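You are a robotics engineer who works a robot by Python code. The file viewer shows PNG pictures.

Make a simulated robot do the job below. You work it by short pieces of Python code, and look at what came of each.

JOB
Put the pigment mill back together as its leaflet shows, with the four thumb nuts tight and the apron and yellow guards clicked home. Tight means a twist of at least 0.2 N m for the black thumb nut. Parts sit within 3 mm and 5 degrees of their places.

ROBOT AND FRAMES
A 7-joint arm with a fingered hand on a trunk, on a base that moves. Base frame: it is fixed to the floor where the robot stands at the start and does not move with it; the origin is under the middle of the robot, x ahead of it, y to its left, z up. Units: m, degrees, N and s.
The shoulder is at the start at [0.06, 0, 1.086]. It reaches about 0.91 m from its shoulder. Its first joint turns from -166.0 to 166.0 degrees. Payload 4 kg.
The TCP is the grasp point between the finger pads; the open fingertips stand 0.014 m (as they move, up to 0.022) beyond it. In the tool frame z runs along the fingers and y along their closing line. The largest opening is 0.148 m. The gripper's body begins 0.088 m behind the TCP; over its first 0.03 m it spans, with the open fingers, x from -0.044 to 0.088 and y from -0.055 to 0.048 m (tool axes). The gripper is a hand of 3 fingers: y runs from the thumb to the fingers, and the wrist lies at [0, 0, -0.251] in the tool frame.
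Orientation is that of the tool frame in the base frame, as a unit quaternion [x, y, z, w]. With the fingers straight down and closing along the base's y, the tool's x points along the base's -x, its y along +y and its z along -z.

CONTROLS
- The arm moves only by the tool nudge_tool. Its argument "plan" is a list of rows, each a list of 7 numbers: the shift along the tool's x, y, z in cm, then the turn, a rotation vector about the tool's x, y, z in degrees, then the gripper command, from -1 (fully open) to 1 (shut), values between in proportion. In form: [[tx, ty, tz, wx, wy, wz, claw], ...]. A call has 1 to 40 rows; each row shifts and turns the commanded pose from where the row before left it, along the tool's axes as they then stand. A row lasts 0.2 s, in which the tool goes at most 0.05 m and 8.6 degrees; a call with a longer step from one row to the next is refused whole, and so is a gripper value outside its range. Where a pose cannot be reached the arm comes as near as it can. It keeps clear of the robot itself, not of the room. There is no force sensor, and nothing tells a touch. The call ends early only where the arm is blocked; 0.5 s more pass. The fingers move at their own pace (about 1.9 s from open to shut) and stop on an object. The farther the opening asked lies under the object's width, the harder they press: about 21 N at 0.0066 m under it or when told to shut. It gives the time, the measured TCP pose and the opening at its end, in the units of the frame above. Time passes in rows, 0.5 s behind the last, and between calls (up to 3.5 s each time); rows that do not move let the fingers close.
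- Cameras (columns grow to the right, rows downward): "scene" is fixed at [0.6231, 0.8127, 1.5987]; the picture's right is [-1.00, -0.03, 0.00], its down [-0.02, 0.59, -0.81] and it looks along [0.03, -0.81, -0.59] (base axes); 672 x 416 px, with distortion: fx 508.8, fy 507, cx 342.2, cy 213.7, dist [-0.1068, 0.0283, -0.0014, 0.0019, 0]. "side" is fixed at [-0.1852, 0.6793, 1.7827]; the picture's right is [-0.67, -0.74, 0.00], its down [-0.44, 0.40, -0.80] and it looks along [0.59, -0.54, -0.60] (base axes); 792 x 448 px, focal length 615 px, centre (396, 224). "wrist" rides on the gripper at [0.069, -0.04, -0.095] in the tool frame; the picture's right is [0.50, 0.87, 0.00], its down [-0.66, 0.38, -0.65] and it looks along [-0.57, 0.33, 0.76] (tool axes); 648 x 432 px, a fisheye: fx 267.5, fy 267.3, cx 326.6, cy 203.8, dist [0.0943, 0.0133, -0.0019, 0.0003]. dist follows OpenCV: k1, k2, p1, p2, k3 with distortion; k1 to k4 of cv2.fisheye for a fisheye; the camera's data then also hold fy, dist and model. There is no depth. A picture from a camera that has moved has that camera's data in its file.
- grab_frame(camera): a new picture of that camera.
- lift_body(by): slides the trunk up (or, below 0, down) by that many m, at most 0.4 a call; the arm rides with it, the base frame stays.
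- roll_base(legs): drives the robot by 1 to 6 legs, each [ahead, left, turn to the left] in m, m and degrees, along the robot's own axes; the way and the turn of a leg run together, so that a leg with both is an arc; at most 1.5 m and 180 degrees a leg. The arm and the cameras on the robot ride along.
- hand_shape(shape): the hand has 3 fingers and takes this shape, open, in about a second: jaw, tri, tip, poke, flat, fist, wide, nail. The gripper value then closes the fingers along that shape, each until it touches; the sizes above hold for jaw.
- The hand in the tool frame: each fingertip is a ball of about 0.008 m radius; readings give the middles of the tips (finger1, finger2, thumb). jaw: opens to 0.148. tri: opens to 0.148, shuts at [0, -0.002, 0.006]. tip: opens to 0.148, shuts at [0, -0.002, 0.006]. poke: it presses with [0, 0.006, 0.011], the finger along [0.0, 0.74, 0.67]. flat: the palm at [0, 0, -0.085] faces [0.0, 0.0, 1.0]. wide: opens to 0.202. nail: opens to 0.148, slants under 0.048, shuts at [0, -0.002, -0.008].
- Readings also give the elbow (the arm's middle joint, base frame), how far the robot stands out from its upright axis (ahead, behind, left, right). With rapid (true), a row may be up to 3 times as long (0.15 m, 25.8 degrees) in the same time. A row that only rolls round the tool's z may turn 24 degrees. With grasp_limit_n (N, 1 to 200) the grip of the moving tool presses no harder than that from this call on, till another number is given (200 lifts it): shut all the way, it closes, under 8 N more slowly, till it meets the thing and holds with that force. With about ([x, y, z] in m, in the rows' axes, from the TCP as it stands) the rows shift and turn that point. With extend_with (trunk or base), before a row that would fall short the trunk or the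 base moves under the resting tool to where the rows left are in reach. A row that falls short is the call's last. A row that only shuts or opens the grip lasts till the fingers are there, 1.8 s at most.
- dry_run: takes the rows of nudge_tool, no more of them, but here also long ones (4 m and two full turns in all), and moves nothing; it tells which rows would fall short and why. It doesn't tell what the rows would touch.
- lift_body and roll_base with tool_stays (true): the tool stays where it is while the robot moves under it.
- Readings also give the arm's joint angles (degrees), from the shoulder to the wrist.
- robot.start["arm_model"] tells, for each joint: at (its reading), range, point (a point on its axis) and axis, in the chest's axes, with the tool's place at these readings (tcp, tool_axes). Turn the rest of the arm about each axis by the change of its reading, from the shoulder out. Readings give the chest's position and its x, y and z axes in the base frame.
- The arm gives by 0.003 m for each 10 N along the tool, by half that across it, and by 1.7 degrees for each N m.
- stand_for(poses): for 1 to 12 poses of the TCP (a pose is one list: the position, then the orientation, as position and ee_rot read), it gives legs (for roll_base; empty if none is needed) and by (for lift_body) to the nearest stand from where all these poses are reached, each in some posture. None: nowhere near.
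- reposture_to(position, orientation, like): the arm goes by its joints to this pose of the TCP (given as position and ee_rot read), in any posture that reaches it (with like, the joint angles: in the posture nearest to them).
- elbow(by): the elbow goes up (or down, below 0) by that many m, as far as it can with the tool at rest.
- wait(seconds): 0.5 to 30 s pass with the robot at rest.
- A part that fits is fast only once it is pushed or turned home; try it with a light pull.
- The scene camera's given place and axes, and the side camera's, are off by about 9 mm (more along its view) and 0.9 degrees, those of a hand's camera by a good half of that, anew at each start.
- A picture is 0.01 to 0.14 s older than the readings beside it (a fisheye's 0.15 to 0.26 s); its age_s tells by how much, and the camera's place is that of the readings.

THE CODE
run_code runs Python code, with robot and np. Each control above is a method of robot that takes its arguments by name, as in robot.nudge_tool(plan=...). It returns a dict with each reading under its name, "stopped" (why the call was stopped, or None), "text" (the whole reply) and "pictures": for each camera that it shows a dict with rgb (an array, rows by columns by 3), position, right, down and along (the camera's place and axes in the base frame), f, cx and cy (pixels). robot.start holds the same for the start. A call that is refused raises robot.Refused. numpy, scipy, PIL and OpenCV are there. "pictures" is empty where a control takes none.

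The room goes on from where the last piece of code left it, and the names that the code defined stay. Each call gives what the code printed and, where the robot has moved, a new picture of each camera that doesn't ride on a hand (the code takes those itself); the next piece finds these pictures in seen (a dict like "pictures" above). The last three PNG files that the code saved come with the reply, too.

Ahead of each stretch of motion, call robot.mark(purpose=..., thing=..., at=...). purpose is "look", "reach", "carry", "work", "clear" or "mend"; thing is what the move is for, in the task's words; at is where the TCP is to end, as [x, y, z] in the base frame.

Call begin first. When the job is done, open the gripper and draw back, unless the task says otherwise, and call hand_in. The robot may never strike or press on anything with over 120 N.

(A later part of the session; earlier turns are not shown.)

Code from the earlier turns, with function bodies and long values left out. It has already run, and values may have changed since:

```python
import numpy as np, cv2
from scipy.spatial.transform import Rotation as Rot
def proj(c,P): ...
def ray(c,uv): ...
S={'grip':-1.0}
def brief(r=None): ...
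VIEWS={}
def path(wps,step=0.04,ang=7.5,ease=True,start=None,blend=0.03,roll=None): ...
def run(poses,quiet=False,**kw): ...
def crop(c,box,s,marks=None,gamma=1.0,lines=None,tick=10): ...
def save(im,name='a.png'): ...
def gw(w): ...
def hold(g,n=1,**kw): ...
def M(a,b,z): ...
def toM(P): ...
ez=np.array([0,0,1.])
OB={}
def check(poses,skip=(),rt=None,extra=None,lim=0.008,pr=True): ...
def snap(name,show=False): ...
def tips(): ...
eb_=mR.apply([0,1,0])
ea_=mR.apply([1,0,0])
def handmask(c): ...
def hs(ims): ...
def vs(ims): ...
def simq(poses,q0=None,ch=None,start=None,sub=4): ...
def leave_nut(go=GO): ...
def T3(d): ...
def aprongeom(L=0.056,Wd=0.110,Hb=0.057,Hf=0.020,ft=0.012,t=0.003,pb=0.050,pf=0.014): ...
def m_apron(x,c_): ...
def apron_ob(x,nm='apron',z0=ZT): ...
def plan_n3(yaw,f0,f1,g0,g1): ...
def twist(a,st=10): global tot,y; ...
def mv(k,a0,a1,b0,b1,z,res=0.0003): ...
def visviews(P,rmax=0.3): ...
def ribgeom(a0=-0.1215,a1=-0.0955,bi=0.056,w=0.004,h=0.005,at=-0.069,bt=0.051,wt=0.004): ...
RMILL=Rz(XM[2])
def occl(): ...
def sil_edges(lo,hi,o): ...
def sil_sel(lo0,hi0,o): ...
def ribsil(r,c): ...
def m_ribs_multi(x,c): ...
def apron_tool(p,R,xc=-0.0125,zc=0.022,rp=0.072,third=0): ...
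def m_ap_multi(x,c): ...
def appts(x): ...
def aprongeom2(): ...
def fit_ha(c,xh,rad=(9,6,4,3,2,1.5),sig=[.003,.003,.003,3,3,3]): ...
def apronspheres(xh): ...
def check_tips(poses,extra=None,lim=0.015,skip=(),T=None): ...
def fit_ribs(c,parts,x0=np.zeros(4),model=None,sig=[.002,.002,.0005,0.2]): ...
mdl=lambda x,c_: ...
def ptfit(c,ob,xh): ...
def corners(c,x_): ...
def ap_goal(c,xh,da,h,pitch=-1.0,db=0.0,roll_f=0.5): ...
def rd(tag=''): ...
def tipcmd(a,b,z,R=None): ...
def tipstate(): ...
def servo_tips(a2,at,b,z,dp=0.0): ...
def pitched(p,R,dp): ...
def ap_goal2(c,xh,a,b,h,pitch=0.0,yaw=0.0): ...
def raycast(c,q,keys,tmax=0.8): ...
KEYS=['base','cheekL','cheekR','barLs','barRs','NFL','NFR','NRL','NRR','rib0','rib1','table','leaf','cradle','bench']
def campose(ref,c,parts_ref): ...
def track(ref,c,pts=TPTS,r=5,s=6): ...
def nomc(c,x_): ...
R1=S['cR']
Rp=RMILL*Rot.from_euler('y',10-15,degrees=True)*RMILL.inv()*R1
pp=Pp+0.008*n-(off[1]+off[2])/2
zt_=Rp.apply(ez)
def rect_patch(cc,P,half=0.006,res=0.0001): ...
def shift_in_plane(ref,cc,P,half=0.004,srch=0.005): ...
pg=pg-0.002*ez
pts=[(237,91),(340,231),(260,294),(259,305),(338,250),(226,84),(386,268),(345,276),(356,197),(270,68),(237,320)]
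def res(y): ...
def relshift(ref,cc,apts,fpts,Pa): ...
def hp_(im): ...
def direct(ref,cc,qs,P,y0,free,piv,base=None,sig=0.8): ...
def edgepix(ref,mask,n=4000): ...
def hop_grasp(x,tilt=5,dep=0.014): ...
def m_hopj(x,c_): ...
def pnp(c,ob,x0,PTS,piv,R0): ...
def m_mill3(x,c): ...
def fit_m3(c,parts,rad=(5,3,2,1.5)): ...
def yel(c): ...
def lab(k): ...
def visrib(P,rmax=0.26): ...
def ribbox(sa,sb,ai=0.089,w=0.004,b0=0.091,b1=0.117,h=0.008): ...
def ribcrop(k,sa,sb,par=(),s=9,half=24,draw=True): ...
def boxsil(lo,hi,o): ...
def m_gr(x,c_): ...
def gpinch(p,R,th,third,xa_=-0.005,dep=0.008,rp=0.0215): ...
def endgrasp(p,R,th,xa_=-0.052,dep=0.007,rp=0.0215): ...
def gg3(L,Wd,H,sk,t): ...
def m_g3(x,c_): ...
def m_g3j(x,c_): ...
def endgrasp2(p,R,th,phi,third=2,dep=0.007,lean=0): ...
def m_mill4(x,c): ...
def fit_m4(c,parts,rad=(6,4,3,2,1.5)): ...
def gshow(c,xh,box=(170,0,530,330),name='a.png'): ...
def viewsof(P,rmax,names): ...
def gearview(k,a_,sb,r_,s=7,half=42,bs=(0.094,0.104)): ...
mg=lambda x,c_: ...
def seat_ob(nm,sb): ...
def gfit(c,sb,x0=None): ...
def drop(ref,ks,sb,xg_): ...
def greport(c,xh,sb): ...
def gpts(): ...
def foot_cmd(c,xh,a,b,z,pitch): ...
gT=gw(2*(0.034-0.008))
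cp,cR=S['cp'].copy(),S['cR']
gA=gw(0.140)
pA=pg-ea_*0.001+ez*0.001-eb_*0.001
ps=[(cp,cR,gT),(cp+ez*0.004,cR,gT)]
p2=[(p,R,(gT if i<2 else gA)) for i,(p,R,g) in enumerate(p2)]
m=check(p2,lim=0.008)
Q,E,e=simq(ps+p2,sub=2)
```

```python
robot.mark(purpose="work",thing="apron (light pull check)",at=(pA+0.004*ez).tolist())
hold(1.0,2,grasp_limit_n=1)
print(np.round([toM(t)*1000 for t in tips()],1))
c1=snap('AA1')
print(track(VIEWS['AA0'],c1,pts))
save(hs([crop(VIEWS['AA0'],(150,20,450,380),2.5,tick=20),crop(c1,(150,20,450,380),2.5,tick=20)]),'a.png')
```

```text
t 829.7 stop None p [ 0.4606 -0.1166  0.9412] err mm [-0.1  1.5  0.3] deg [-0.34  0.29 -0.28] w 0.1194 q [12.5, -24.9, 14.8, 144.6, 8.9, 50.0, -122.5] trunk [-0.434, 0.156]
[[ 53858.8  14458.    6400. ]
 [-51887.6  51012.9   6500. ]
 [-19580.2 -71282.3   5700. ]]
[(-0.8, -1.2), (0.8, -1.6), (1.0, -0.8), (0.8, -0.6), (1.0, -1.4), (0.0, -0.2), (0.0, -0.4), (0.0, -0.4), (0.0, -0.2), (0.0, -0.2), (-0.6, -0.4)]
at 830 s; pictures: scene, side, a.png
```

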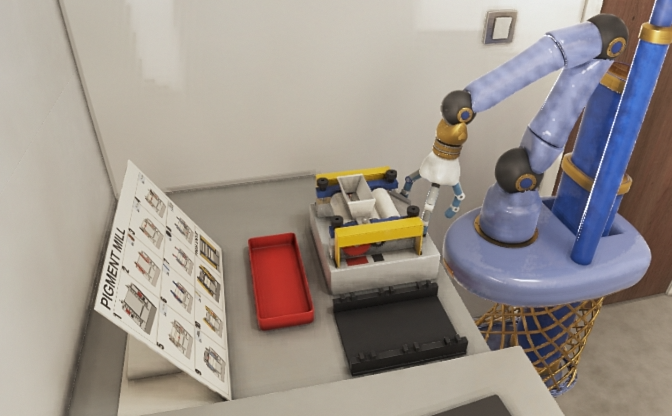

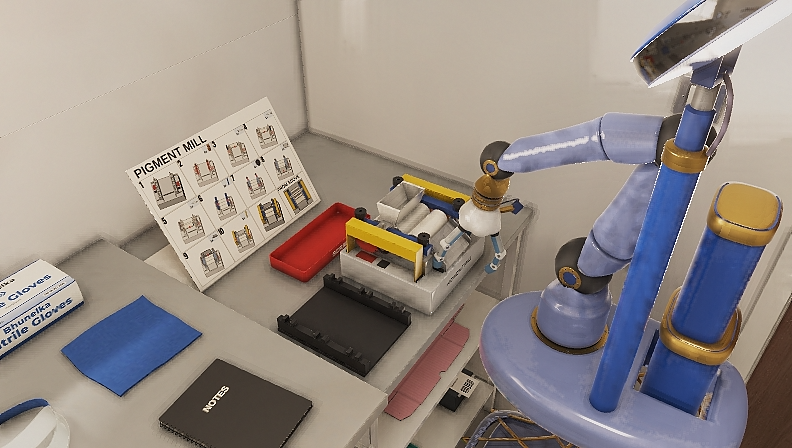

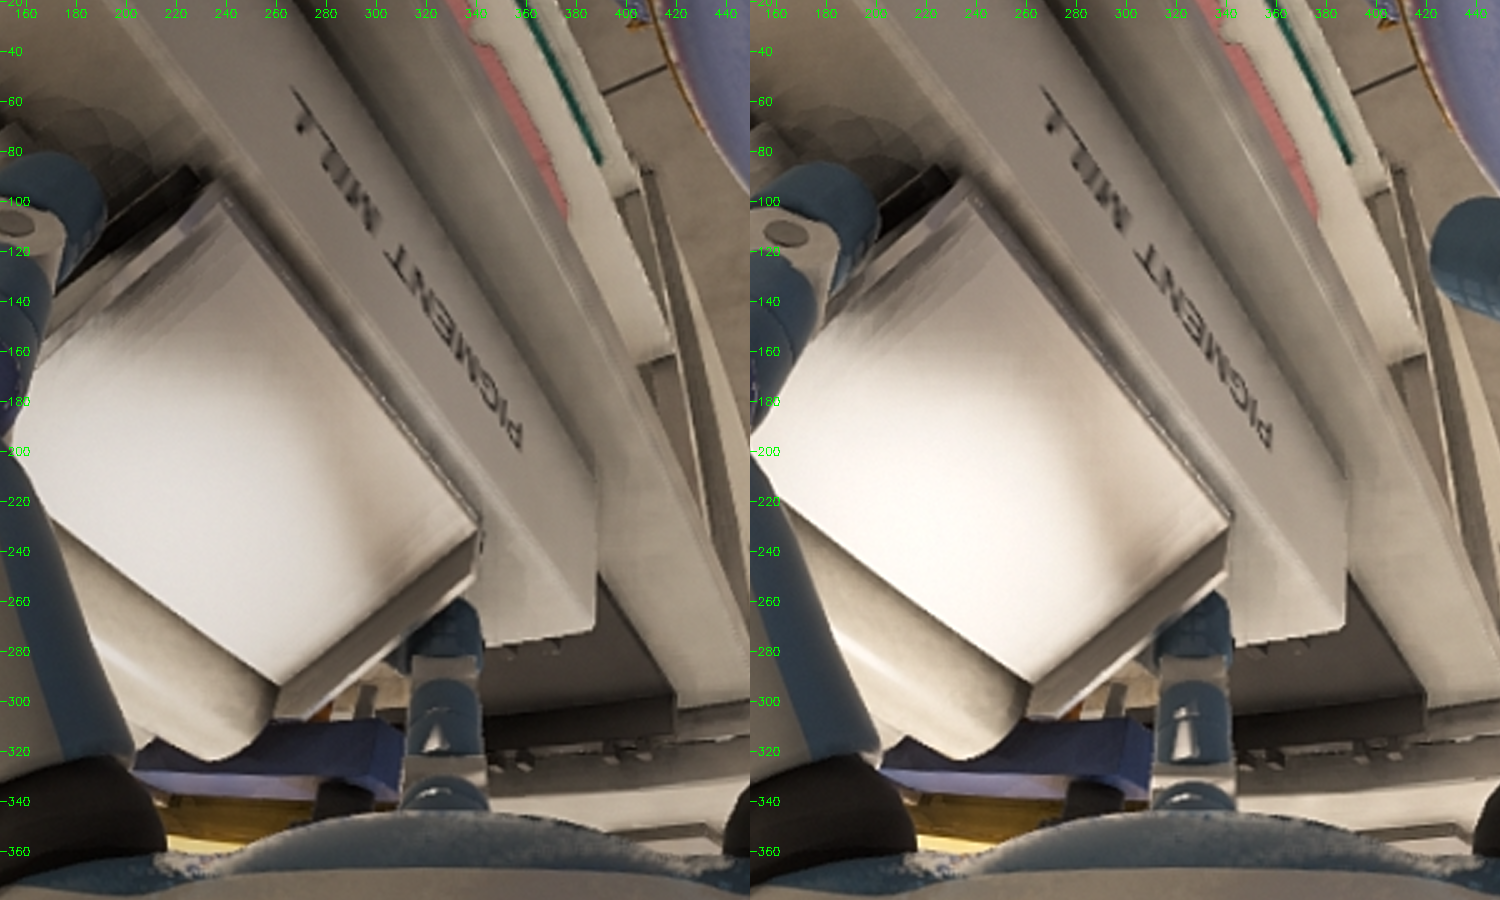

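```python
T=np.array(S['r']['fingertips']); p_=np.array(S['r']['position']); R_=Rot.from_quat(S['r']['ee_rot'])
print(np.round([toM(p_+R_.apply(t))*1000 for t in T],1))
c2=snap('AA1b'); print(track(VIEWS['AA0'],c2,pts))
print([k for k in VIEWS.keys()][-40:])
print({k:(np.round(toM(v[0]),4),np.round(v[2],4),np.round(v[3],4)) for k,v in OB.items() if 'apron' in k})
```

```text
[[-202.     0.9  925.3]
 [-110.4   62.9  942.2]
 [-110.6  -63.6  940.7]]
[(-0.6, -1.2), (0.8, -1.4), (0.8, -0.8), (0.8, -0.6), (1.0, -1.4), (0.0, -0.2), (0.0, -0.4), (0.0, -0.4), (0.0, -0.2), (-0.2, -0.2), (-0.8, -0.2)]
['Yb', 'Yc', 'Yd', 'Ye', 'Yf', 'Yg', 'Yh', 'Yi', 'Yj', 'Yk', 'Yl', 'Ym', 'Yn', 'Yo', 'Yp', 'Yq', 'Yr', 'Ys', 'Yt', 'Za', 'Zb', 'Zc', 'Zd', 'Ze', 'Zf', 'Zg', 'Zh', 'Zi', 'Zj', 'Zk', 'Zm', 'Zn', 'Zo', 'Zq', 'Zr', 'Zs', 'Zt', 'AA0', 'AA1', 'AA1b']
{'apronSP0': (array([-0.097,  0.   ,  0.   ]), array([-0.028 , -0.0539,  0.9205]), array([-0.0186,  0.0539,  0.9323])), 'apronSF0-1': (array([-0.097,  0.   ,  0.   ]), array([-0.028 , -0.0539,  0.9205]), array([-0.0186, -0.0514,  0.9457])), 'apronSF01': (array([-0.097,  0.   ,  0.   ]), array([-0.028 ,  0.0514,  0.9205]), array([-0.0186,  0.0539,  0.9457])), 'apronSP1': (array([-0.097,  0.   ,  0.   ]), array([-0.0186, -0.0539,  0.9205]), array([-0.0093,  0.0539,  0.9389])), 'apronSF1-1': (array([-0.097,  0.   ,  0.   ]), array([-0.0186, -0.0539,  0.9205]), array([-0.0093, -0.0514,  0.9529])), 'apronSF11': (array([-0.097,  0.   ,  0.   ]), array([-0.0186,  0.0514,  0.9205]), array([-0.0093,  0.0539,  0.9529])), 'apronSP2': (array([-0.097,  0.   ,  0.   ]), array([-0.0093, -0.0539,  0.9205]), array([0.    , 0.0539, 0.9454])), 'apronSF2-1': (array([-0.097,  0.   ,  0.   ]), array([-0.0093, -0.0539,  0.9205]), array([ 0.    , -0.0514,  0.9601])),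 'apronSF21': (array([-0.097,  0.   ,  0.   ]), array([-0.0093,  0.0514,  0.9205]), array([0.    , 0.0539, 0.9601])), 'apronSP3': (array([-0.097,  0.   ,  0.   ]), array([ 0.    , -0.0539,  0.9205]), array([0.0093, 0.0539, 0.952 ])), 'apronSF3-1': (array([-0.097,  0.   ,  0.   ]), array([ 0.    , -0.0539,  0.9205]), array([ 0.0093, -0.0514,  0.9674])), 'apronSF31': (array([-0.097,  0.   ,  0.   ]), array([0.    , 0.0514, 0.9205]), array([0.0093, 0.0539, 0.9674])), 'apronSP4': (array([-0.097,  0.   ,  0.   ]), array([ 0.0093, -0.0539,  0.9205]), array([0.0186, 0.0539, 0.9586])), 'apronSF4-1': (array([-0.097,  0.   ,  0.   ]), array([ 0.0093, -0.0539,  0.9205]), array([ 0.0186, -0.0514,  0.9746])), 'apronSF41': (array([-0.097,  0.   ,  0.   ]), array([0.0093, 0.0514, 0.9205]), array([0.0186, 0.0539, 0.9746])), 'apronSP5': (array([-0.097,  0.   ,  0.   ]), array([ 0.0186, -0.0539,  0.9205]), array([0.028 , 0.0539, 0.9651])), 'apronSF5-1': (array([-0.097,  0.   ,  0.   ]), array([ 0.0186, -0.0539,  0.9205]), array([ 0.028 , -0.0514,  0.9775])), 'apronSF51': (array([-0.097,  0.   ,  0.   ]), array([0.0186, 0.0514, 0.9205]), array([0.028 , 0.0539, 0.9775]))}
at 832 s; pictures: none, as the robot has not moved
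```

```python
c0=VIEWS['AA0']
def onplane(c,q,axis,val):
    o=c['position']; d=ray(c,q); d=np.array(d[1] if isinstance(d,tuple) else d).ravel()
    om=np.array(toM(o)); dm=np.array(toM(o+d))-om
    return om+dm*(val-om[axis])/dm[axis]
P3=[onplane(c0,pts[0],1,-0.0539),onplane(c0,pts[1],1,0.0514),onplane(c0,pts[2],1,0.0514),onplane(c0,pts[3],1,0.0539),onplane(c0,pts[4],1,0.0539)]
print(np.round(np.array(P3)*1000,1))
for P in P3:
    q0=proj(c0,M(*P)); print([np.round(proj(c0,M(*(P+0.001*e)))-q0,2).ravel().tolist() for e in np.eye(3)])
print('cam',np.round(toM(c0['position']),4))
ims=[]
for x,y in pts[:5]:
    ims.append(vs([crop(cc,(x-20,y-20,x+20,y+20),9,tick=10) for cc in (c0,c2)]))
save(hs(ims),'a.png')
```

```text
[[-127.5  -53.9  924.5]
 [-126.1   51.4  929.1]
 [ -69.1   51.4  969.1]
 [ -68.5   53.9  976.1]
 [-125.    53.9  942.4]]
[[-1.44, 0.99], [1.31, 1.66], [-0.84, 0.86]]
[[-1.32, 0.32], [0.71, 0.87], [-0.17, 1.2]]
[[-1.04, 0.1], [0.95, 0.64], [-0.4, 1.32]]
[[-1.04, 0.06], [0.97, 0.61], [-0.4, 1.35]]
[[-1.37, 0.28], [0.75, 0.83], [-0.18, 1.3]]
cam [-0.2032 -0.0664  1.0367]
at 832 s; pictures: a.png
```

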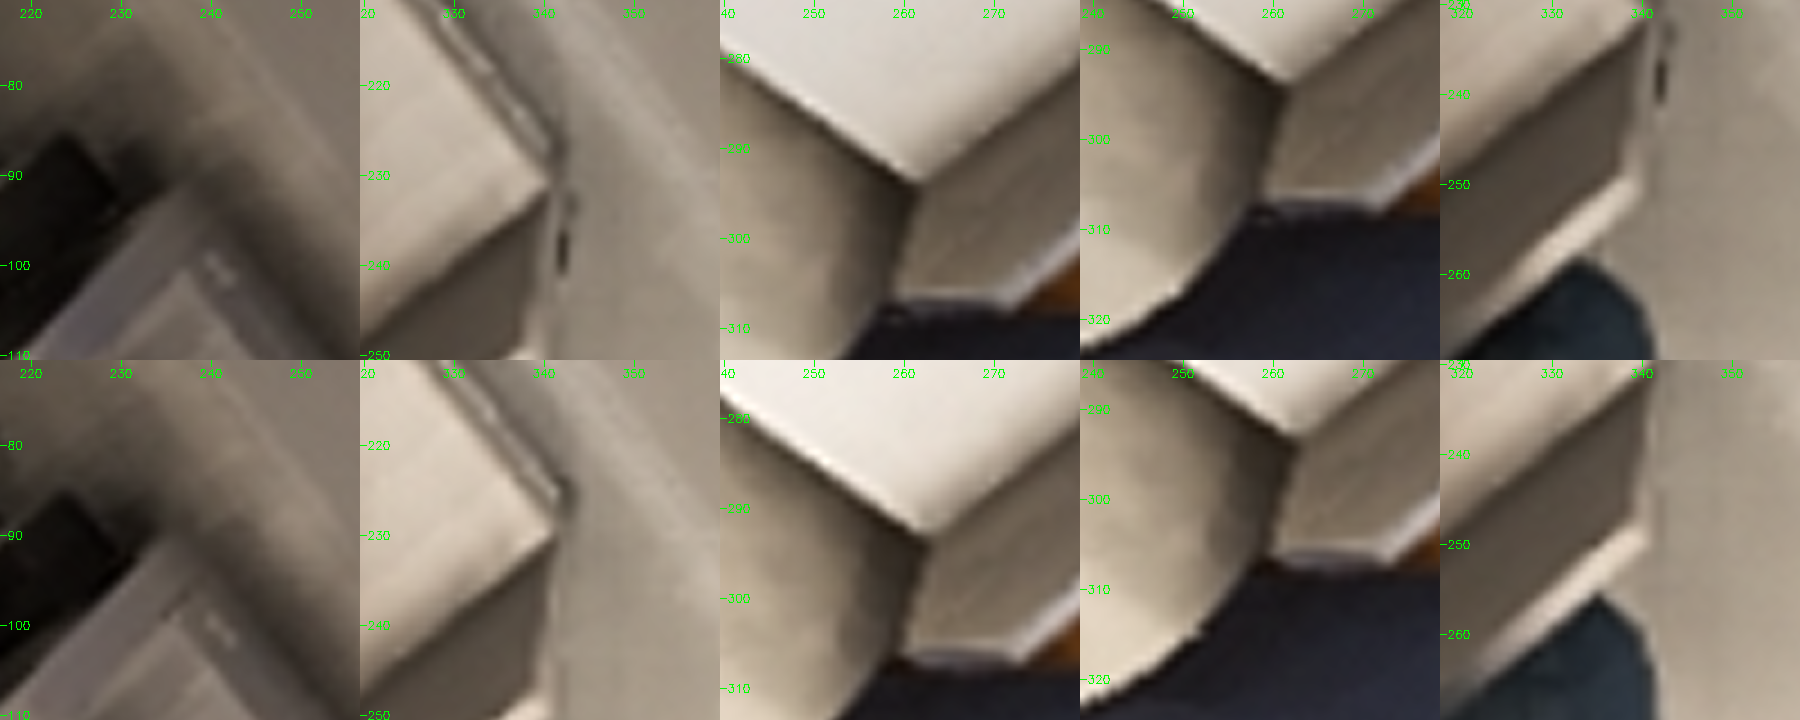

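```python
c2=snap('AA1c')
run([(pA+0.002*ez,R1,1.0),(pA+0.004*ez,R1,1.0),(pA+0.004*ez,R1,1.0),(pA+0.004*ez,R1,1.0)],grasp_limit_n=1)
T=np.array(S['r']['fingertips']); p_=np.array(S['r']['position']); R_=Rot.from_quat(S['r']['ee_rot'])
print(np.round([toM(p_+R_.apply(t))*1000 for t in T],1))
c3=snap('AA2'); print(track(c2,c3,pts,s=8))
save(hs([crop(c2,(150,20,450,380),2.5,tick=20),crop(c3,(150,20,450,380),2.5,tick=20)]),'a.png')
```

```text
t 834.4 stop None p [ 0.4616 -0.1187  0.9449] err mm [ 0.9 -0.6  0. ] deg [-0.37  0.28  0.08] w 0.0834 q [12.4, -25.1, 14.5, 144.0, 8.7, 50.9, -122.8] trunk [-0.434, 0.156]
[[-152.2   -1.4  939.2]
 [-111.4   63.3  946.2]
 [-113.9  -59.3  945.1]]
[(5.6, 0.6), (1.8, -2.0), (3.8, -0.6), (4.4, -0.6), (1.8, -1.2), (5.0, -2.0), (0.0, -2.8), (1.2, -3.0), (1.0, -2.0), (3.6, -1.2), (1.8, -4.2)]
at 834 s; pictures: scene, side, a.png
```

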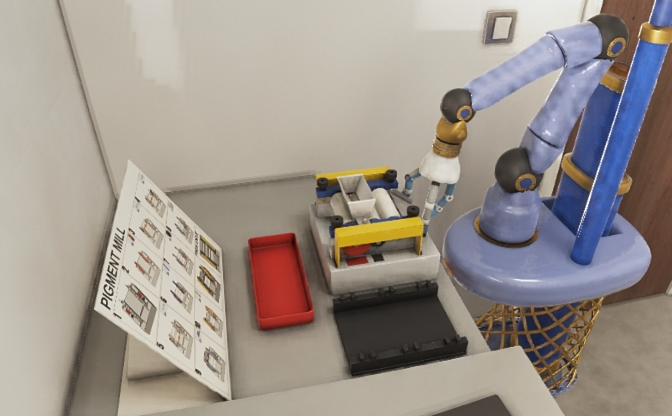

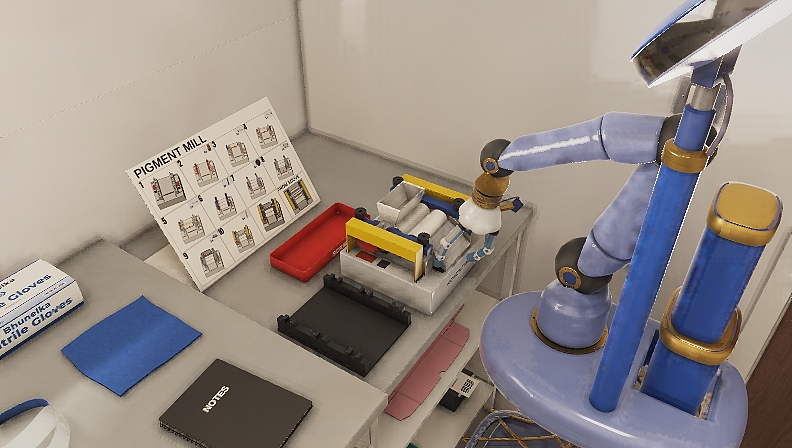

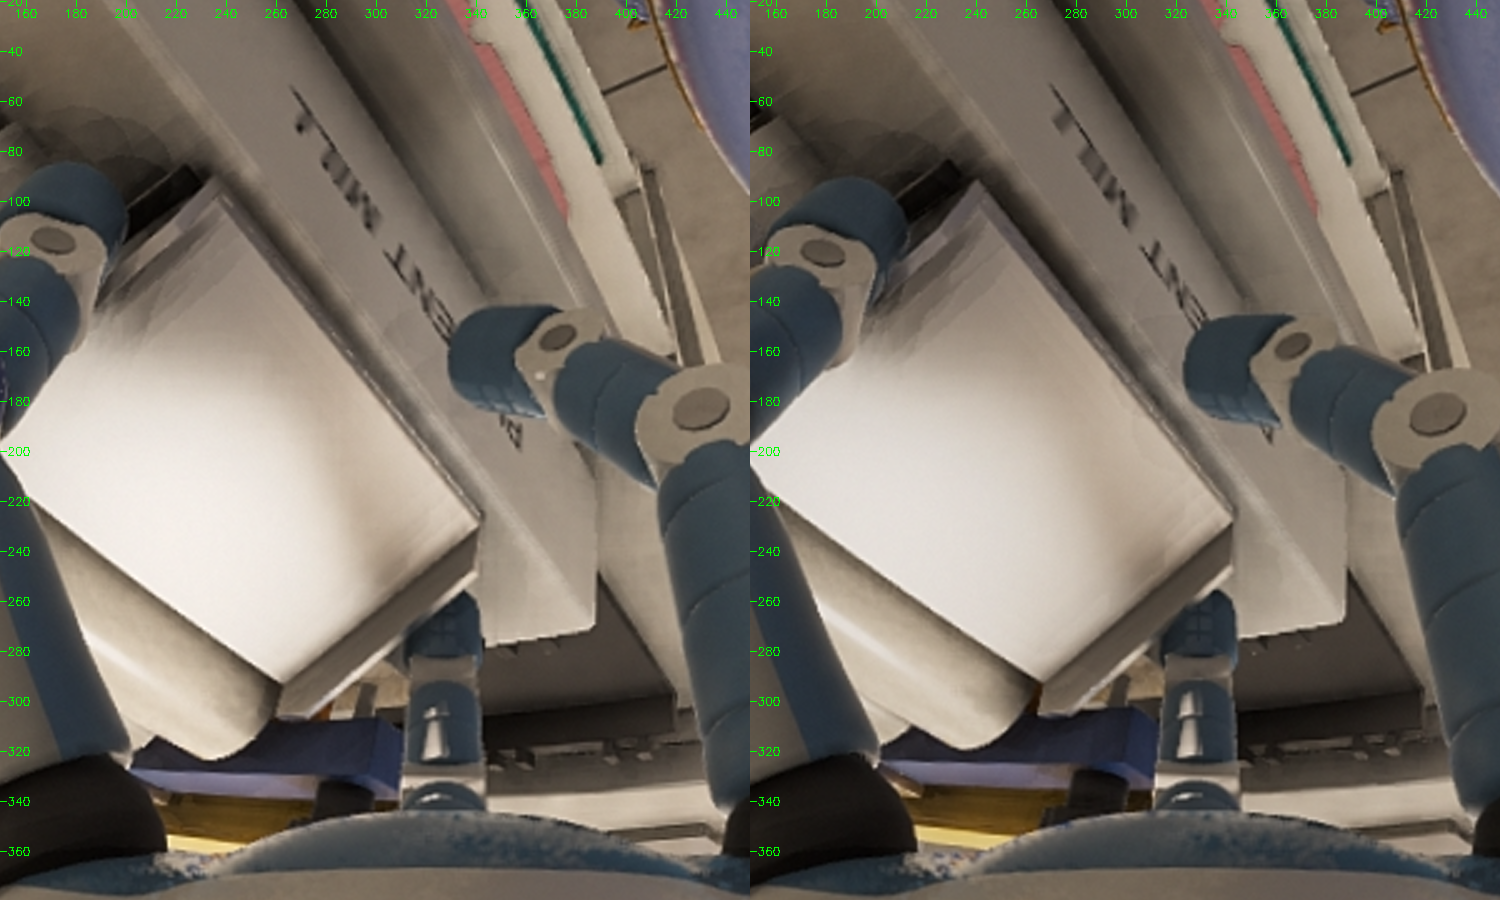

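```python
print(KEYS)
print([k for k in OB if 'rib' in k.lower()], {k:(np.round(toM(v[0]),4),np.round(v[2],4),np.round(v[3],4)) for k,v in OB.items() if 'rib' in k.lower()})
```

```text
['base', 'cheekL', 'cheekR', 'barLs', 'barRs', 'NFL', 'NFR', 'NRL', 'NRR', 'rib0', 'rib1', 'table', 'leaf', 'cradle', 'bench']
['rib0', 'rib1', 'rib2'] {'rib0': (array([0., 0., 0.]), array([-0.1223,  0.0551,  0.9205]), array([-0.0965,  0.0626,  0.9271])), 'rib1': (array([0., 0., 0.]), array([-0.1223, -0.0626,  0.9205]), array([-0.0965, -0.0551,  0.9271])), 'rib2': (array([0., 0., 0.]), array([-0.0683, -0.0497,  0.9205]), array([-0.0639,  0.0497,  0.9271]))}
at 834 s; pictures: none, as the robot has not moved
```

```python
from scipy.ndimage import map_coordinates as mc
ref=VIEWS['AA0']
for k in ('AA0','AA1c','AA2'): VIEWS[k].pop('hm',None)
hm=np.ones((432,648),np.uint8)
for k in ('AA0','AA1c','AA2'): hm&=cv2.erode(handmask(VIEWS[k]).astype(np.uint8),np.ones((13,13)))
poly=np.array([(237,84),(346,226),(344,256),(275,312),(254,312),(258,294),(150,215),(150,150)],np.int32)
am=np.zeros((432,648),np.uint8); cv2.fillPoly(am,[poly],1)
rol=np.zeros_like(am); cv2.fillPoly(rol,[np.array([(150,200),(265,290),(250,325),(200,330),(150,300)],np.int32)],1)
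yy,xx=np.mgrid[:432,:648]; circ=(np.hypot(xx-326,yy-204)<300)&(yy>8)
qf=edgepix(ref,hm*(1-cv2.dilate(am,np.ones((11,11))))*(1-rol)*circ); Pf,ok=raycast(ref,qf,KEYS); near=ok&(np.linalg.norm(Pf-ref['position'],axis=1)<0.33); qf,Pf=qf[near],Pf[near]
# apron edges in 3D (mill frame), from the clicked corners
A_=dict(rf=onplane(ref,(237.5,96),2,0.9285),lf=onplane(ref,(340,231),1,0.0514),lr=onplane(ref,(261.5,294),1,0.0514),lrt=onplane(ref,(259,306.5),1,0.0514),lft=onplane(ref,(339,249),1,0.0514),lrt2=onplane(ref,(272,308),1,0.0514))
print({k:np.round(v*1000,1).tolist() for k,v in A_.items()})
A_['rr']=A_['lr']*[1,-1,1]; A_['rft']=A_['lft']*[1,-1,1]; A_['rrt2']=A_['lrt2']*[1,-1,1]
qa=[];da=[]
for a,b in (('rf','lf'),('lf','lr'),('lr','lrt'),('lrt','lrt2'),('lrt2','lft'),('lft','lf'),('lr','rr'),('rf','rft'),('rft','rrt2')):
    Pw=np.array([M(*p) for p in np.linspace(A_[a],A_[b],150)])
    for q,P in zip(proj(ref,Pw),Pw):
        for dx in range(-3,4):
            for dy in range(-3,4):
                x_,y_=int(round(q[0]+dx)),int(round(q[1]+dy))
                if 4<=y_<428 and 0<=x_<648 and hm[y_,x_]: qa.append((x_,y_)); da.append(np.linalg.norm(P-ref['position']))
qa,j=np.unique(np.array(qa),axis=0,return_index=True); qa=qa.astype(float); D=np.array([np.ravel(ray(ref,x)) for x in qa]); D/=np.linalg.norm(D,axis=1)[:,None]; Pa=ref['position']+D*np.array(da)[j][:,None]
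piv=M(-0.097,0,0.93)
def apmove(k):
    cc=VIEWS[k]; y,_=direct(ref,cc,qf,Pf,np.zeros(6),list(range(6)),piv,sig=2.5); y,e=direct(ref,cc,qf,Pf,y,list(range(6)),piv)
    y6,_=direct(ref,cc,qa,Pa,np.zeros(6),[0,1,2],piv,base=(y,piv),sig=2); y3,e3=direct(ref,cc,qa,Pa,y6,[0,1,2],piv,base=(y,piv)); y6,e6=direct(ref,cc,qa,Pa,y3,list(range(6)),piv,base=(y,piv))
    print(k,'fixed',np.round(y[:3],1),np.round(np.degrees(y[3:]*.01),2),round(e,3),'3dof',np.round(RMILL.inv().apply(y3[:3]),2),round(e3,3),'6dof',np.round(RMILL.inv().apply(y6[:3]),2),np.round(np.degrees(RMILL.inv().apply(y6[3:]*0.01)),2),round(e6,3)); return y,y6
for k in ('AA1b','AA1c','AA2'): apmove(k)
im=ref['rgb'].copy(); im[qf[:,1].astype(int),qf[:,0].astype(int)]=(0,255,0); im[qa[:,1].astype(int),qa[:,0].astype(int)]//=2
save(crop(im,(0,0,648,432),2,tick=50),'a.png')
```

```text
{'rf': [-128.7, -52.3, 928.5], 'lf': [-126.1, 51.4, 929.1], 'lr': [-70.5, 51.4, 969.2], 'lrt': [-71.7, 51.4, 978.5], 'lft': [-127.2, 51.4, 943.7], 'lrt2': [-83.9, 51.4, 980.1]}
AA1b fixed [ 0.1 -0.  -0.1] [-0.03  0.06  0.03] 0.057 3dof [-0.38  0.08 -0.12] 0.055 6dof [-0.59 -0.46  0.05] [-0.05 -0.03  0.53] 0.042
AA1c fixed [ 0.1 -0.  -0.1] [-0.04  0.07  0.04] 0.051 3dof [-0.45  0.01 -0.09] 0.055 6dof [-0.65 -0.5   0.08] [-0.06  0.02  0.52] 0.041
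AA2 fixed [ 0.2  0.1 -0.4] [ 0.03 -0.1   0.05] 0.171 3dof [-1.65  0.34  2.76] 0.15 6dof [-1.26  0.17  3.34] [-2.29 -1.47 -0.32] 0.096
at 834 s; pictures: a.png
```

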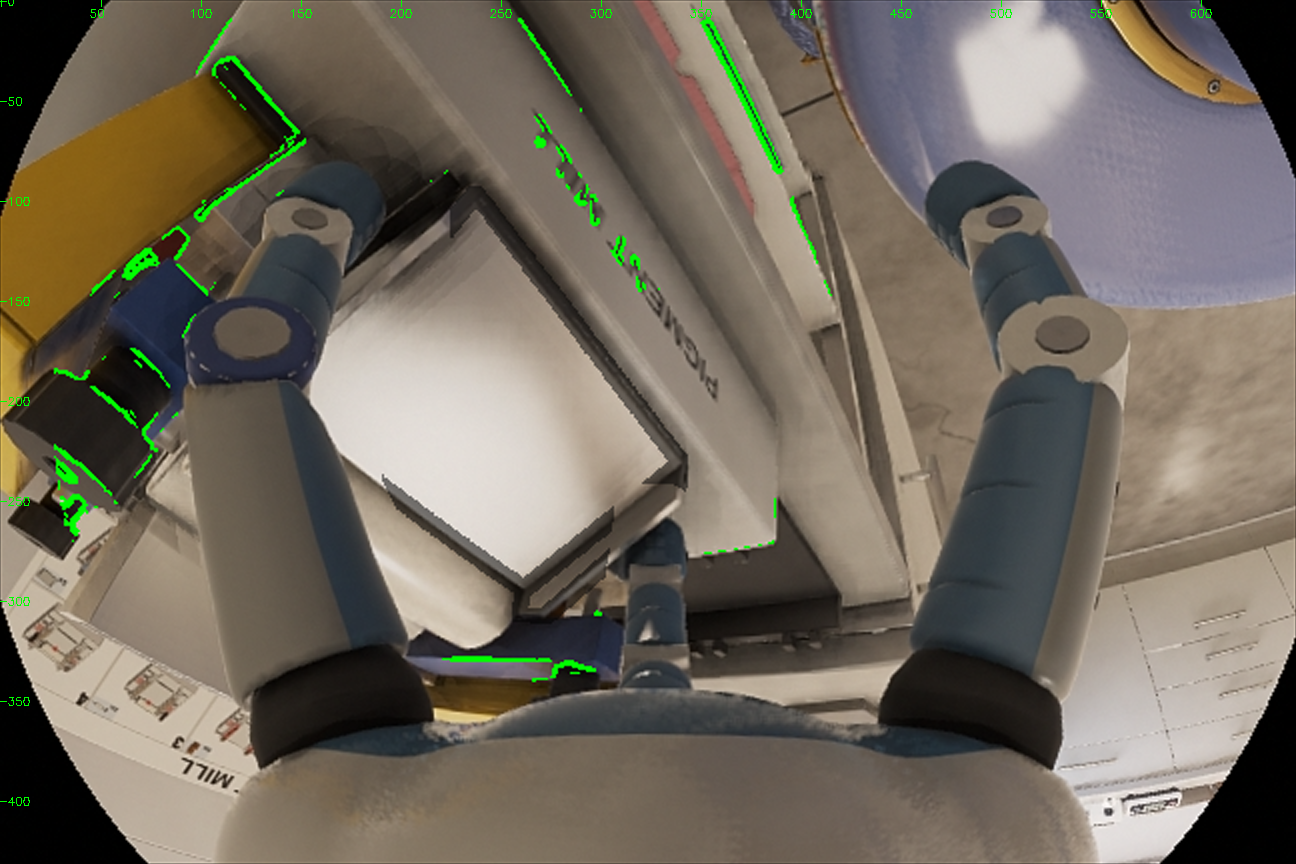

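```python
c4=snap('AA2b'); c4.pop('hm',None); y4,y64=apmove('AA2b')
ims=[]
for (x,y) in [(232,92),(340,238),(262,300)]:
    ims.append(vs([crop(cc,(x-35,y-28,x+35,y+28),8,tick=10,gamma=0.7) for cc in (VIEWS['AA0'],c4)]))
save(hs(ims),'a.png')
for k in ('AA0','AA2b'):
    c=VIEWS[k]; print(k,np.round(toM(c['position'])*1000,1),np.round(toM(c['P'])*1000,1), np.round(toM(c['P']+c['Rt'].apply(np.array(c['tips'])))*1000,1).tolist())
```

```text
AA2b fixed [ 0.2  0.1 -0.4] [ 0.02 -0.1   0.05] 0.171 3dof [-1.65  0.35  2.75] 0.15 6dof [-1.26  0.18  3.35] [-2.29 -1.46 -0.32] 0.096
AA0 [-203.2  -66.4 1036.7] [-148.1    0.3  941.5] [[-224.2, 1.1, 922.5], [-108.1, 67.5, 943.5], [-109.0, -66.6, 941.0]]
AA2b [-202.4  -67.6 1040.6] [-147.8   -0.7  945.3] [[-152.7, -0.5, 939.6], [-112.0, 64.2, 946.5], [-114.5, -58.4, 945.5]]
at 834 s; pictures: a.png
```

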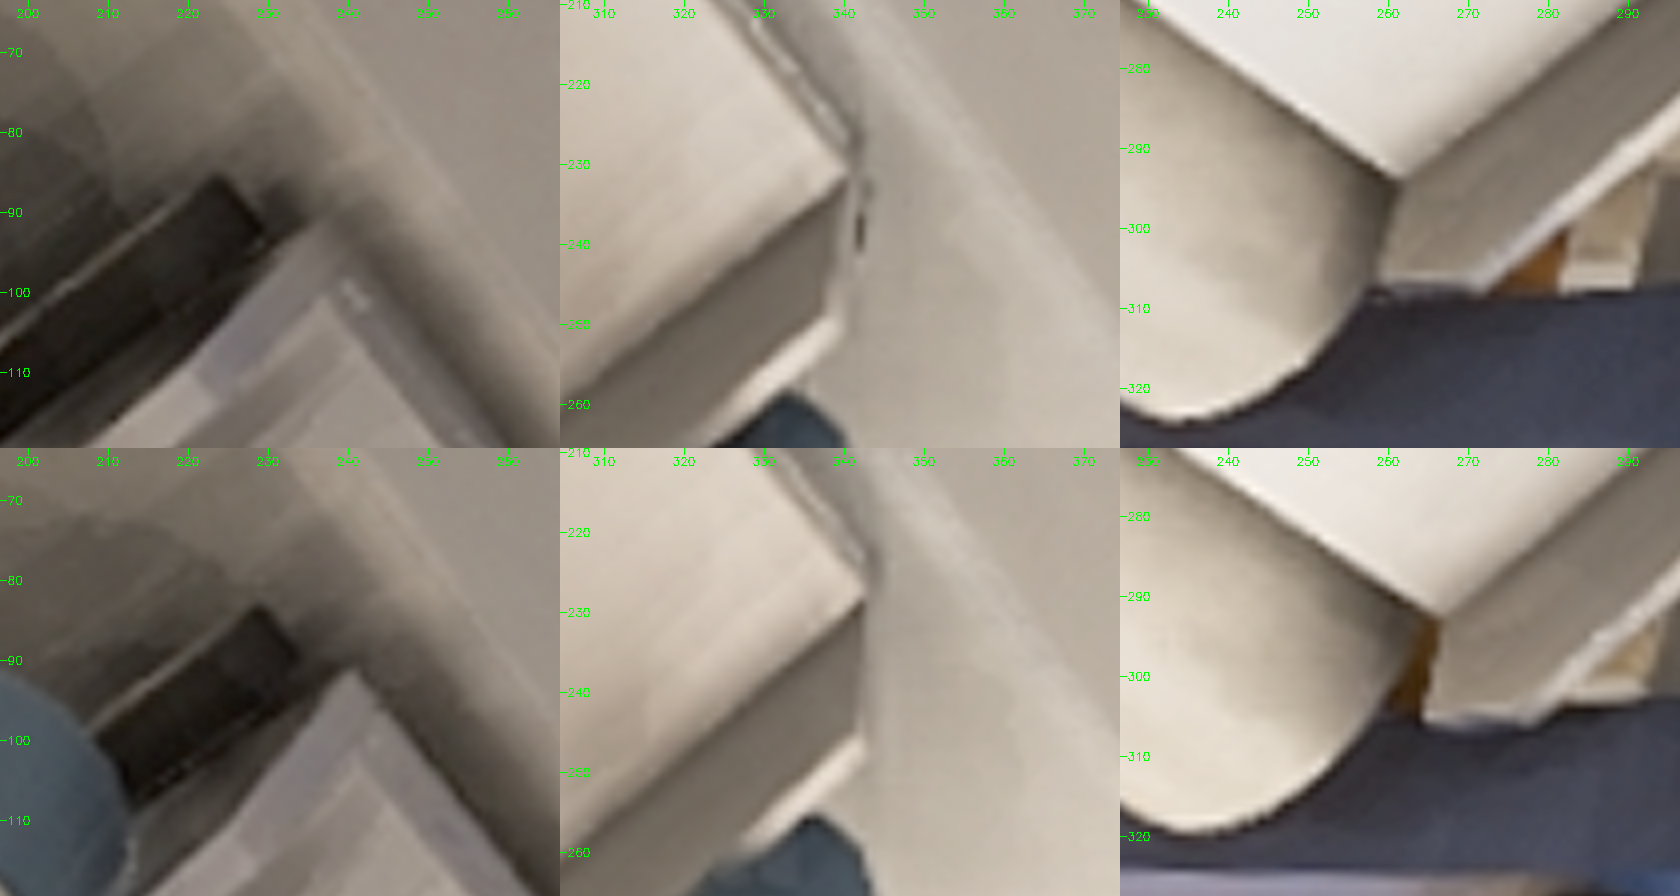

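```python
ks=list(VIEWS.keys())
for k in ks[-75:]:
    c=VIEWS[k]
    try:
        T=np.round(toM(c['P']+c['Rt'].apply(np.array(c['tips'])))*1000,1).tolist()
    except Exception as e: T=e
    print(k,np.round(toM(c['P'])*1000,1),T)
print(list(c.keys()))
print(np.round(toM(pp)*1000,1),zt_,np.round(RMILL.inv().apply(Rp.apply(np.eye(3))),2))
```

```text
Uw [-105.2   -2.1  977.1] [[-143.7, -1.7, 959.5], [-84.3, 30.7, 975.5], [-78.3, -49.3, 982.6]]
Ux [-110.8    0.5  987.9] [[-124.7, 1.4, 978.1], [-102.3, 11.0, 983.6], [-83.9, -45.2, 988.6]]
Uy0 [-103.8    0.8  962.6] [[-107.9, 0.5, 955.7], [-99.2, 5.5, 956.8], [-100.2, -5.0, 958.1]]
Uy [-102.4    0.9  961.3] [[-106.4, 0.6, 954.3], [-98.6, 5.4, 958.5], [-98.7, -5.0, 956.8]]
Va [-147.2    1.4  944. ] [[-224.2, 2.1, 924.5], [-105.7, 71.1, 947.1], [-106.8, -68.1, 944.1]]
Vb [-146.3    0.4  941.5] [[-151.2, 0.9, 935.3], [-111.0, 62.8, 943.4], [-112.0, -58.7, 941.3]]
Vc [-148.7    0.9  942.2] [[-153.7, 1.5, 936.0], [-112.5, 63.8, 943.9], [-114.3, -58.2, 942.0]]
Vd [-147.     1.   945.3] [[-152.0, 1.6, 939.2], [-111.7, 63.9, 946.6], [-112.7, -58.1, 945.1]]
Ve [-140.9    2.2  942.3] [[-126.4, 0.4, 955.5], [-111.1, 61.5, 943.3], [-112.8, -58.5, 942.4]]
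Vf [-141.7    2.6  955.5] [[-126.2, 1.2, 968.3], [-106.5, 61.9, 956.0], [-114.5, -56.7, 955.8]]
Vg [-144.8   -0.2  954.6] [[-129.2, -1.3, 967.2], [-110.2, 60.8, 957.9], [-115.2, -57.0, 954.0]]
Vh [-145.6   -2.6  947.6] [[-130.3, -3.0, 960.7], [-113.0, 59.6, 950.9], [-114.2, -58.4, 948.6]]
Vi [-143.6   -1.6  943.3] [[-128.3, -2.1, 956.4], [-110.0, 61.0, 946.3], [-112.2, -57.4, 944.3]]
Wa [-143.6   -1.6  943.3] [[-128.3, -2.1, 956.4], [-110.0, 61.0, 946.3], [-112.2, -57.4, 944.3]]
Wb [-147.7    0.8  942.2] [[-224.2, 0.7, 922.9], [-105.5, 71.4, 944.8], [-107.6, -67.3, 940.8]]
Wc0 [-145.3    1.7  986.9] [[-204.4, 2.5, 970.3], [-111.5, 59.6, 987.5], [-112.5, -55.5, 985.5]]
Wc [-103.7    1.   984.2] [[-107.4, 2.2, 977.4], [-98.6, 6.8, 979.8], [-99.5, -4.1, 979.9]]
Wd [-103.6    1.3  966.2] [[-107.3, 2.6, 959.4], [-98.5, 7.1, 961.8], [-99.4, -3.7, 961.9]]
We [-103.8    1.2  961.5] [[-107.7, 2.4, 954.5], [-98.7, 6.9, 957.1], [-100.2, -3.4, 956.5]]
Wf [-103.5    0.5  960.8] [[-107.3, 1.7, 953.8], [-98.4, 6.2, 956.5], [-99.8, -4.1, 955.8]]
Wg [-103.     0.   960.4] [[-106.7, 1.2, 953.3], [-98.1, 6.5, 956.8], [-99.6, -5.0, 956.9]]
Wh [-104.6    1.3  966.7] [[-108.5, 2.5, 959.7], [-99.7, 7.0, 963.6], [-99.6, -3.9, 962.5]]
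Wi [-104.6    1.3  966.7] [[-108.5, 2.5, 959.7], [-99.7, 7.0, 963.6], [-99.6, -3.9, 962.5]]
Xa [ 156.5 -297.2  970.5] [[208.4, -328.1, 970.3], [105.3, -326.6, 970.4], [157.1, -240.0, 952.9]]
Xb [ 154.6 -316.2  884.7] [[208.5, -346.5, 883.9], [101.5, -348.3, 885.2], [153.4, -257.1, 867.1]]
Xc [ 154.7 -316.4  884.8] [[183.4, -334.7, 881.7], [126.0, -334.6, 881.5], [154.7, -272.7, 869.7]]
Xd [  38.     1.5 1050.1] [[43.6, 5.9, 1044.6], [44.2, -4.0, 1045.2], [-15.7, 1.5, 1035.3]]
Xe [  45.7    0.5 1039.1] [[51.0, 5.0, 1033.4], [51.9, -4.9, 1034.1], [-8.4, -1.0, 1025.9]]
Xf [  48.1    1.3 1030.2] [[53.4, 5.7, 1024.4], [54.3, -4.1, 1025.2], [-6.0, -0.3, 1017.1]]
Xg [  47.4    0.5 1021.4] [[52.6, 4.9, 1015.6], [53.5, -5.0, 1016.4], [-6.8, -1.2, 1008.2]]
Xh [  42.3    1.  1024.2] [[73.1, 55.5, 1020.3], [75.3, -52.3, 1023.8], [-18.7, -1.1, 1009.8]]
Ya [ 294.5 -276.1  959.1] [[320.1, -236.1, 965.3], [314.2, -317.5, 967.0], [256.8, -273.7, 932.1]]
Yb [ 314.1 -275.2  927. ] [[340.0, -235.5, 933.8], [333.4, -316.9, 934.8], [276.8, -272.3, 899.6]]
Yc [ 314.  -276.3  925.8] [[335.4, -246.1, 930.7], [330.3, -308.4, 929.2], [286.0, -274.4, 902.5]]
Yd [ 314.1 -276.3  925.9] [[327.5, -257.9, 926.3], [326.1, -297.4, 926.4], [298.5, -275.0, 910.0]]
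Ye [ 147.7 -259.7  927.1] [[160.4, -242.3, 927.7], [157.7, -280.4, 928.4], [133.5, -258.5, 912.8]]
Yf [ 155.7 -263.7  930.5] [[168.8, -235.3, 925.1], [174.9, -288.9, 927.4], [124.5, -266.9, 922.5]]
Yg [ 156.6 -262.6  932.2] [[167.2, -241.5, 926.7], [169.6, -280.2, 927.1], [136.9, -264.3, 924.8]]
Yh [ -73.   106.9 1036.2] [[-65.6, 128.8, 1031.8], [-58.9, 91.1, 1032.7], [-90.2, 104.0, 1029.6]]
Yi [ -75.2  104.  1028.5] [[-65.6, 124.2, 1024.8], [-62.2, 87.5, 1024.6], [-93.3, 101.8, 1020.7]]
Yj [ -76.1  103.5 1011.1] [[-66.5, 123.8, 1007.4], [-63.0, 87.1, 1007.2], [-93.5, 101.5, 1005.1]]
Yk [ -76.4  103.8 1003.5] [[-66.3, 124.2, 999.6], [-63.4, 87.2, 1000.3], [-93.9, 101.7, 997.6]]
Yl [ -76.5  102.9 1002.8] [[-66.3, 123.3, 998.9], [-63.5, 86.3, 999.6], [-93.9, 100.8, 997.0]]
Ym [ -76.4  102.8 1002.9] [[-63.7, 130.4, 998.5], [-58.0, 79.9, 999.0], [-103.5, 98.8, 994.7]]
Yn [  -0.7  106.3 1024.1] [[1.7, 111.9, 1018.1], [2.4, 101.7, 1018.1], [-7.1, 105.5, 1017.9]]
Yo [  -0.3  106.  1017.7] [[2.1, 111.6, 1011.7], [2.8, 101.4, 1011.7], [-6.7, 105.2, 1011.5]]
Yp [   0.6  105.7 1017.1] [[3.1, 111.3, 1011.1], [3.8, 101.1, 1011.1], [-5.8, 104.8, 1010.8]]
Yq [  -0.1  105.9 1024.8] [[2.3, 111.5, 1018.8], [3.1, 101.3, 1018.8], [-6.5, 105.1, 1018.6]]
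Yr [ -71.   102.8 1004.8] [[-57.4, 134.1, 1000.1], [-49.8, 75.3, 1000.6], [-103.5, 98.7, 995.6]]
Ys [ -71.2  103.1 1004.7] [[-61.8, 125.0, 998.9], [-57.3, 84.6, 999.8], [-94.1, 100.2, 996.2]]
Yt [ -71.7  102.6 1007.4] [[-62.3, 124.5, 1001.5], [-57.8, 84.0, 1002.5], [-94.6, 99.6, 998.9]]
Za [ 290.1 -180.3  951. ] [[260.6, -176.0, 931.4], [311.4, -151.5, 954.6], [306.3, -213.7, 951.1]]
Zb [ 305.9 -182.3  925.8] [[290.1, -179.8, 912.6], [318.5, -165.0, 925.1], [316.8, -203.6, 924.8]]
Zc [ 160.7 -209.2  926.1] [[145.7, -207.6, 912.3], [173.8, -192.2, 925.2], [171.8, -230.4, 925.0]]
Zd [ 168.2 -208.8  932.3] [[137.1, -202.0, 924.6], [189.5, -184.5, 927.1], [179.2, -239.1, 926.8]]
Ze [ 168.5 -207.2  932.3] [[146.8, -202.9, 926.1], [182.3, -191.2, 927.4], [176.2, -228.8, 926.9]]
Zf [ -71.2 -107.  1040.2] [[-92.5, -103.7, 1034.6], [-56.9, -91.8, 1035.0], [-63.6, -128.7, 1035.0]]
Zg [ -74.4 -100.  1029.8] [[-95.3, -97.2, 1022.8], [-60.2, -84.3, 1025.7], [-66.0, -122.7, 1024.4]]
Zh [ -73.7 -100.8 1012.1] [[-94.6, -98.1, 1005.1], [-59.5, -85.2, 1008.0], [-65.3, -123.5, 1006.7]]
Zi [ -73.9 -100.5 1002.1] [[-94.9, -97.6, 995.3], [-58.4, -85.4, 998.4], [-65.7, -123.2, 996.6]]
Zj [ -74.3 -101.4 1012.3] [[-95.2, -98.5, 1005.5], [-58.7, -86.3, 1008.6], [-66.1, -124.1, 1006.8]]
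Zk [ -74.  -101.3 1003.7] [[-95.1, -98.5, 997.1], [-58.7, -85.9, 1000.2], [-65.5, -123.7, 997.8]]
Zm [ -74.1 -100.7 1002.7] [[-103.3, -96.0, 994.2], [-53.6, -77.2, 999.6], [-62.9, -130.0, 996.8]]
Zn [  -1.1 -104.2 1023.8] [[-8.0, -103.5, 1018.8], [1.5, -98.2, 1016.7], [0.5, -109.4, 1017.4]]
Zo [   0.5 -104.6 1017.3] [[-6.4, -103.9, 1012.3], [2.0, -99.4, 1011.3], [2.1, -109.7, 1011.0]]
Zq [   0.5 -105.3 1024.2] [[-6.5, -104.5, 1019.3], [2.0, -100.1, 1018.2], [2.0, -110.4, 1017.9]]
Zr [ -71.2 -101.2 1002.8] [[-105.2, -95.8, 994.3], [-50.3, -75.3, 999.3], [-58.2, -132.3, 997.2]]
Zs [ -71.4 -101.1 1002.9] [[-95.7, -96.8, 994.1], [-56.9, -83.8, 999.0], [-61.5, -125.6, 998.1]]
Zt [ -71.2 -101.  1006.4] [[-95.5, -96.7, 997.6], [-56.7, -83.7, 1002.5], [-61.3, -125.5, 1001.6]]
AA0 [-148.1    0.3  941.5] [[-224.2, 1.1, 922.5], [-108.1, 67.5, 943.5], [-109.0, -66.6, 941.0]]
AA1 [-148.2    0.3  941.7] [[-202.5, 0.5, 925.7], [-110.9, 62.5, 942.6], [-111.1, -64.0, 941.1]]
AA1b [-148.2    0.3  941.7] [[-202.5, 0.5, 925.8], [-110.9, 62.5, 942.7], [-111.1, -64.0, 941.2]]
AA1c [-148.2    0.3  941.7] [[-202.5, 0.5, 925.8], [-110.9, 62.5, 942.7], [-111.1, -64.0, 941.2]]
AA2 [-147.8   -0.7  945.3] [[-152.7, -0.5, 939.6], [-112.0, 64.2, 946.5], [-114.5, -58.4, 945.5]]
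AA2b [-147.8   -0.7  945.3] [[-152.7, -0.5, 939.6], [-112.0, 64.2, 946.5], [-114.5, -58.4, 945.5]]
['position', 'right', 'down', 'along', 'f', 'cx', 'cy', 'fy', 'dist', 'model', 'age_s', 'rgb', 'tp', 'tR', 'cp', 'cR', 'tips', 'q', 'chest', 'P', 'Rt', 'raw', 'CH']
[-104.1   -0.1  962.2] [ 0.247   0.09   -0.9648] [[-0.83 -0.5  -0.24]
 [-0.48  0.87 -0.11]
 [ 0.26  0.02 -0.96]]
at 834 s; pictures: none, as the robot has not moved
```

```python
for r_,ks_,sb in (('Yr',['Ys','Yt'],1),('Zr',['Zs','Zt'],-1)):
    try:
        x_,_=gfit(VIEWS[r_],sb); drop(VIEWS[r_],ks_,sb,x_)
    except Exception as e: print('fail',r_,e)
save(vs([hs([crop(VIEWS[k],(0,0,648,432),1,tick=100) for k in ('Yr','Ys','Yt')]),hs([crop(VIEWS[k],(0,0,648,432),1,tick=100) for k in ('Zr','Zs','Zt')]),hs([crop(VIEWS[k],(0,0,648,432),1,tick=100) for k in ('Wd','Wg','Wh')])]),'a.png')
```

```text
mill [-0.2294  1.5708] 0.007046071901476214 2.314829101111697 [0.0132 0.1246] (250, 0.23117010698683968)
near foot [-87.6 104.3   0.3] far foot [ 87.8 106.1   1.7] top mid [ -0.5 105.7  82.7] deg [-0.33 -0.45  0.6 ]
inner tip [-49.6  73.7 998.2] to nut axis 30.4
q (248, 0.1263487821773751) tips on guard [[-56.4, 27.5, 76.7], [-49.5, -31.4, 76.9], [-103.0, -7.4, 72.3]]
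Ys fixed [-0.2 -0.2  0.1] 0.112 | z only 0.18 0.11 | 6dof [ 0.2  -0.15 -0.4 ] [ 0.14  0.15 -0.01] 0.103
Yt fixed [-0.1 -0.6 -0.3] 0.135 | z only 0.3 0.123 | 6dof [ 0.16  0.06 -0.39] [ 0.41  0.08 -0.01] 0.121
mill [-1.102  -0.0275] -0.10228981715294816 -0.5596835804315183 [0.024  0.0408] (246, 0.2309483544287726)
near foot [ -87.5 -105.4    0.5] far foot [  87.9 -105.4    1.4] top mid [  -0.3 -104.7   82.7] deg [-0.49 -0.3   0.01]
inner tip [-49.1 -75.3 999.9] to nut axis 30.9
q (238, 0.19384185727511916) tips on guard [[-103.7, 8.8, 74.0], [-48.8, 29.5, 78.9], [-56.7, -27.6, 76.3]]
Zs fixed [-0.  -0.1  1.9] 0.076 | z only -0.01 0.107 | 6dof [-0.01 -0.12 -0.3 ] [-0.26 -0.03 -0.03] 0.105
Zt fixed [-0.1  0.5  2.8] 0.073 | z only -0.02 0.116 | 6dof [ 0.   -0.06 -0.42] [-0.25  0.08  0.04] 0.113
at 834 s; pictures: a.png
```

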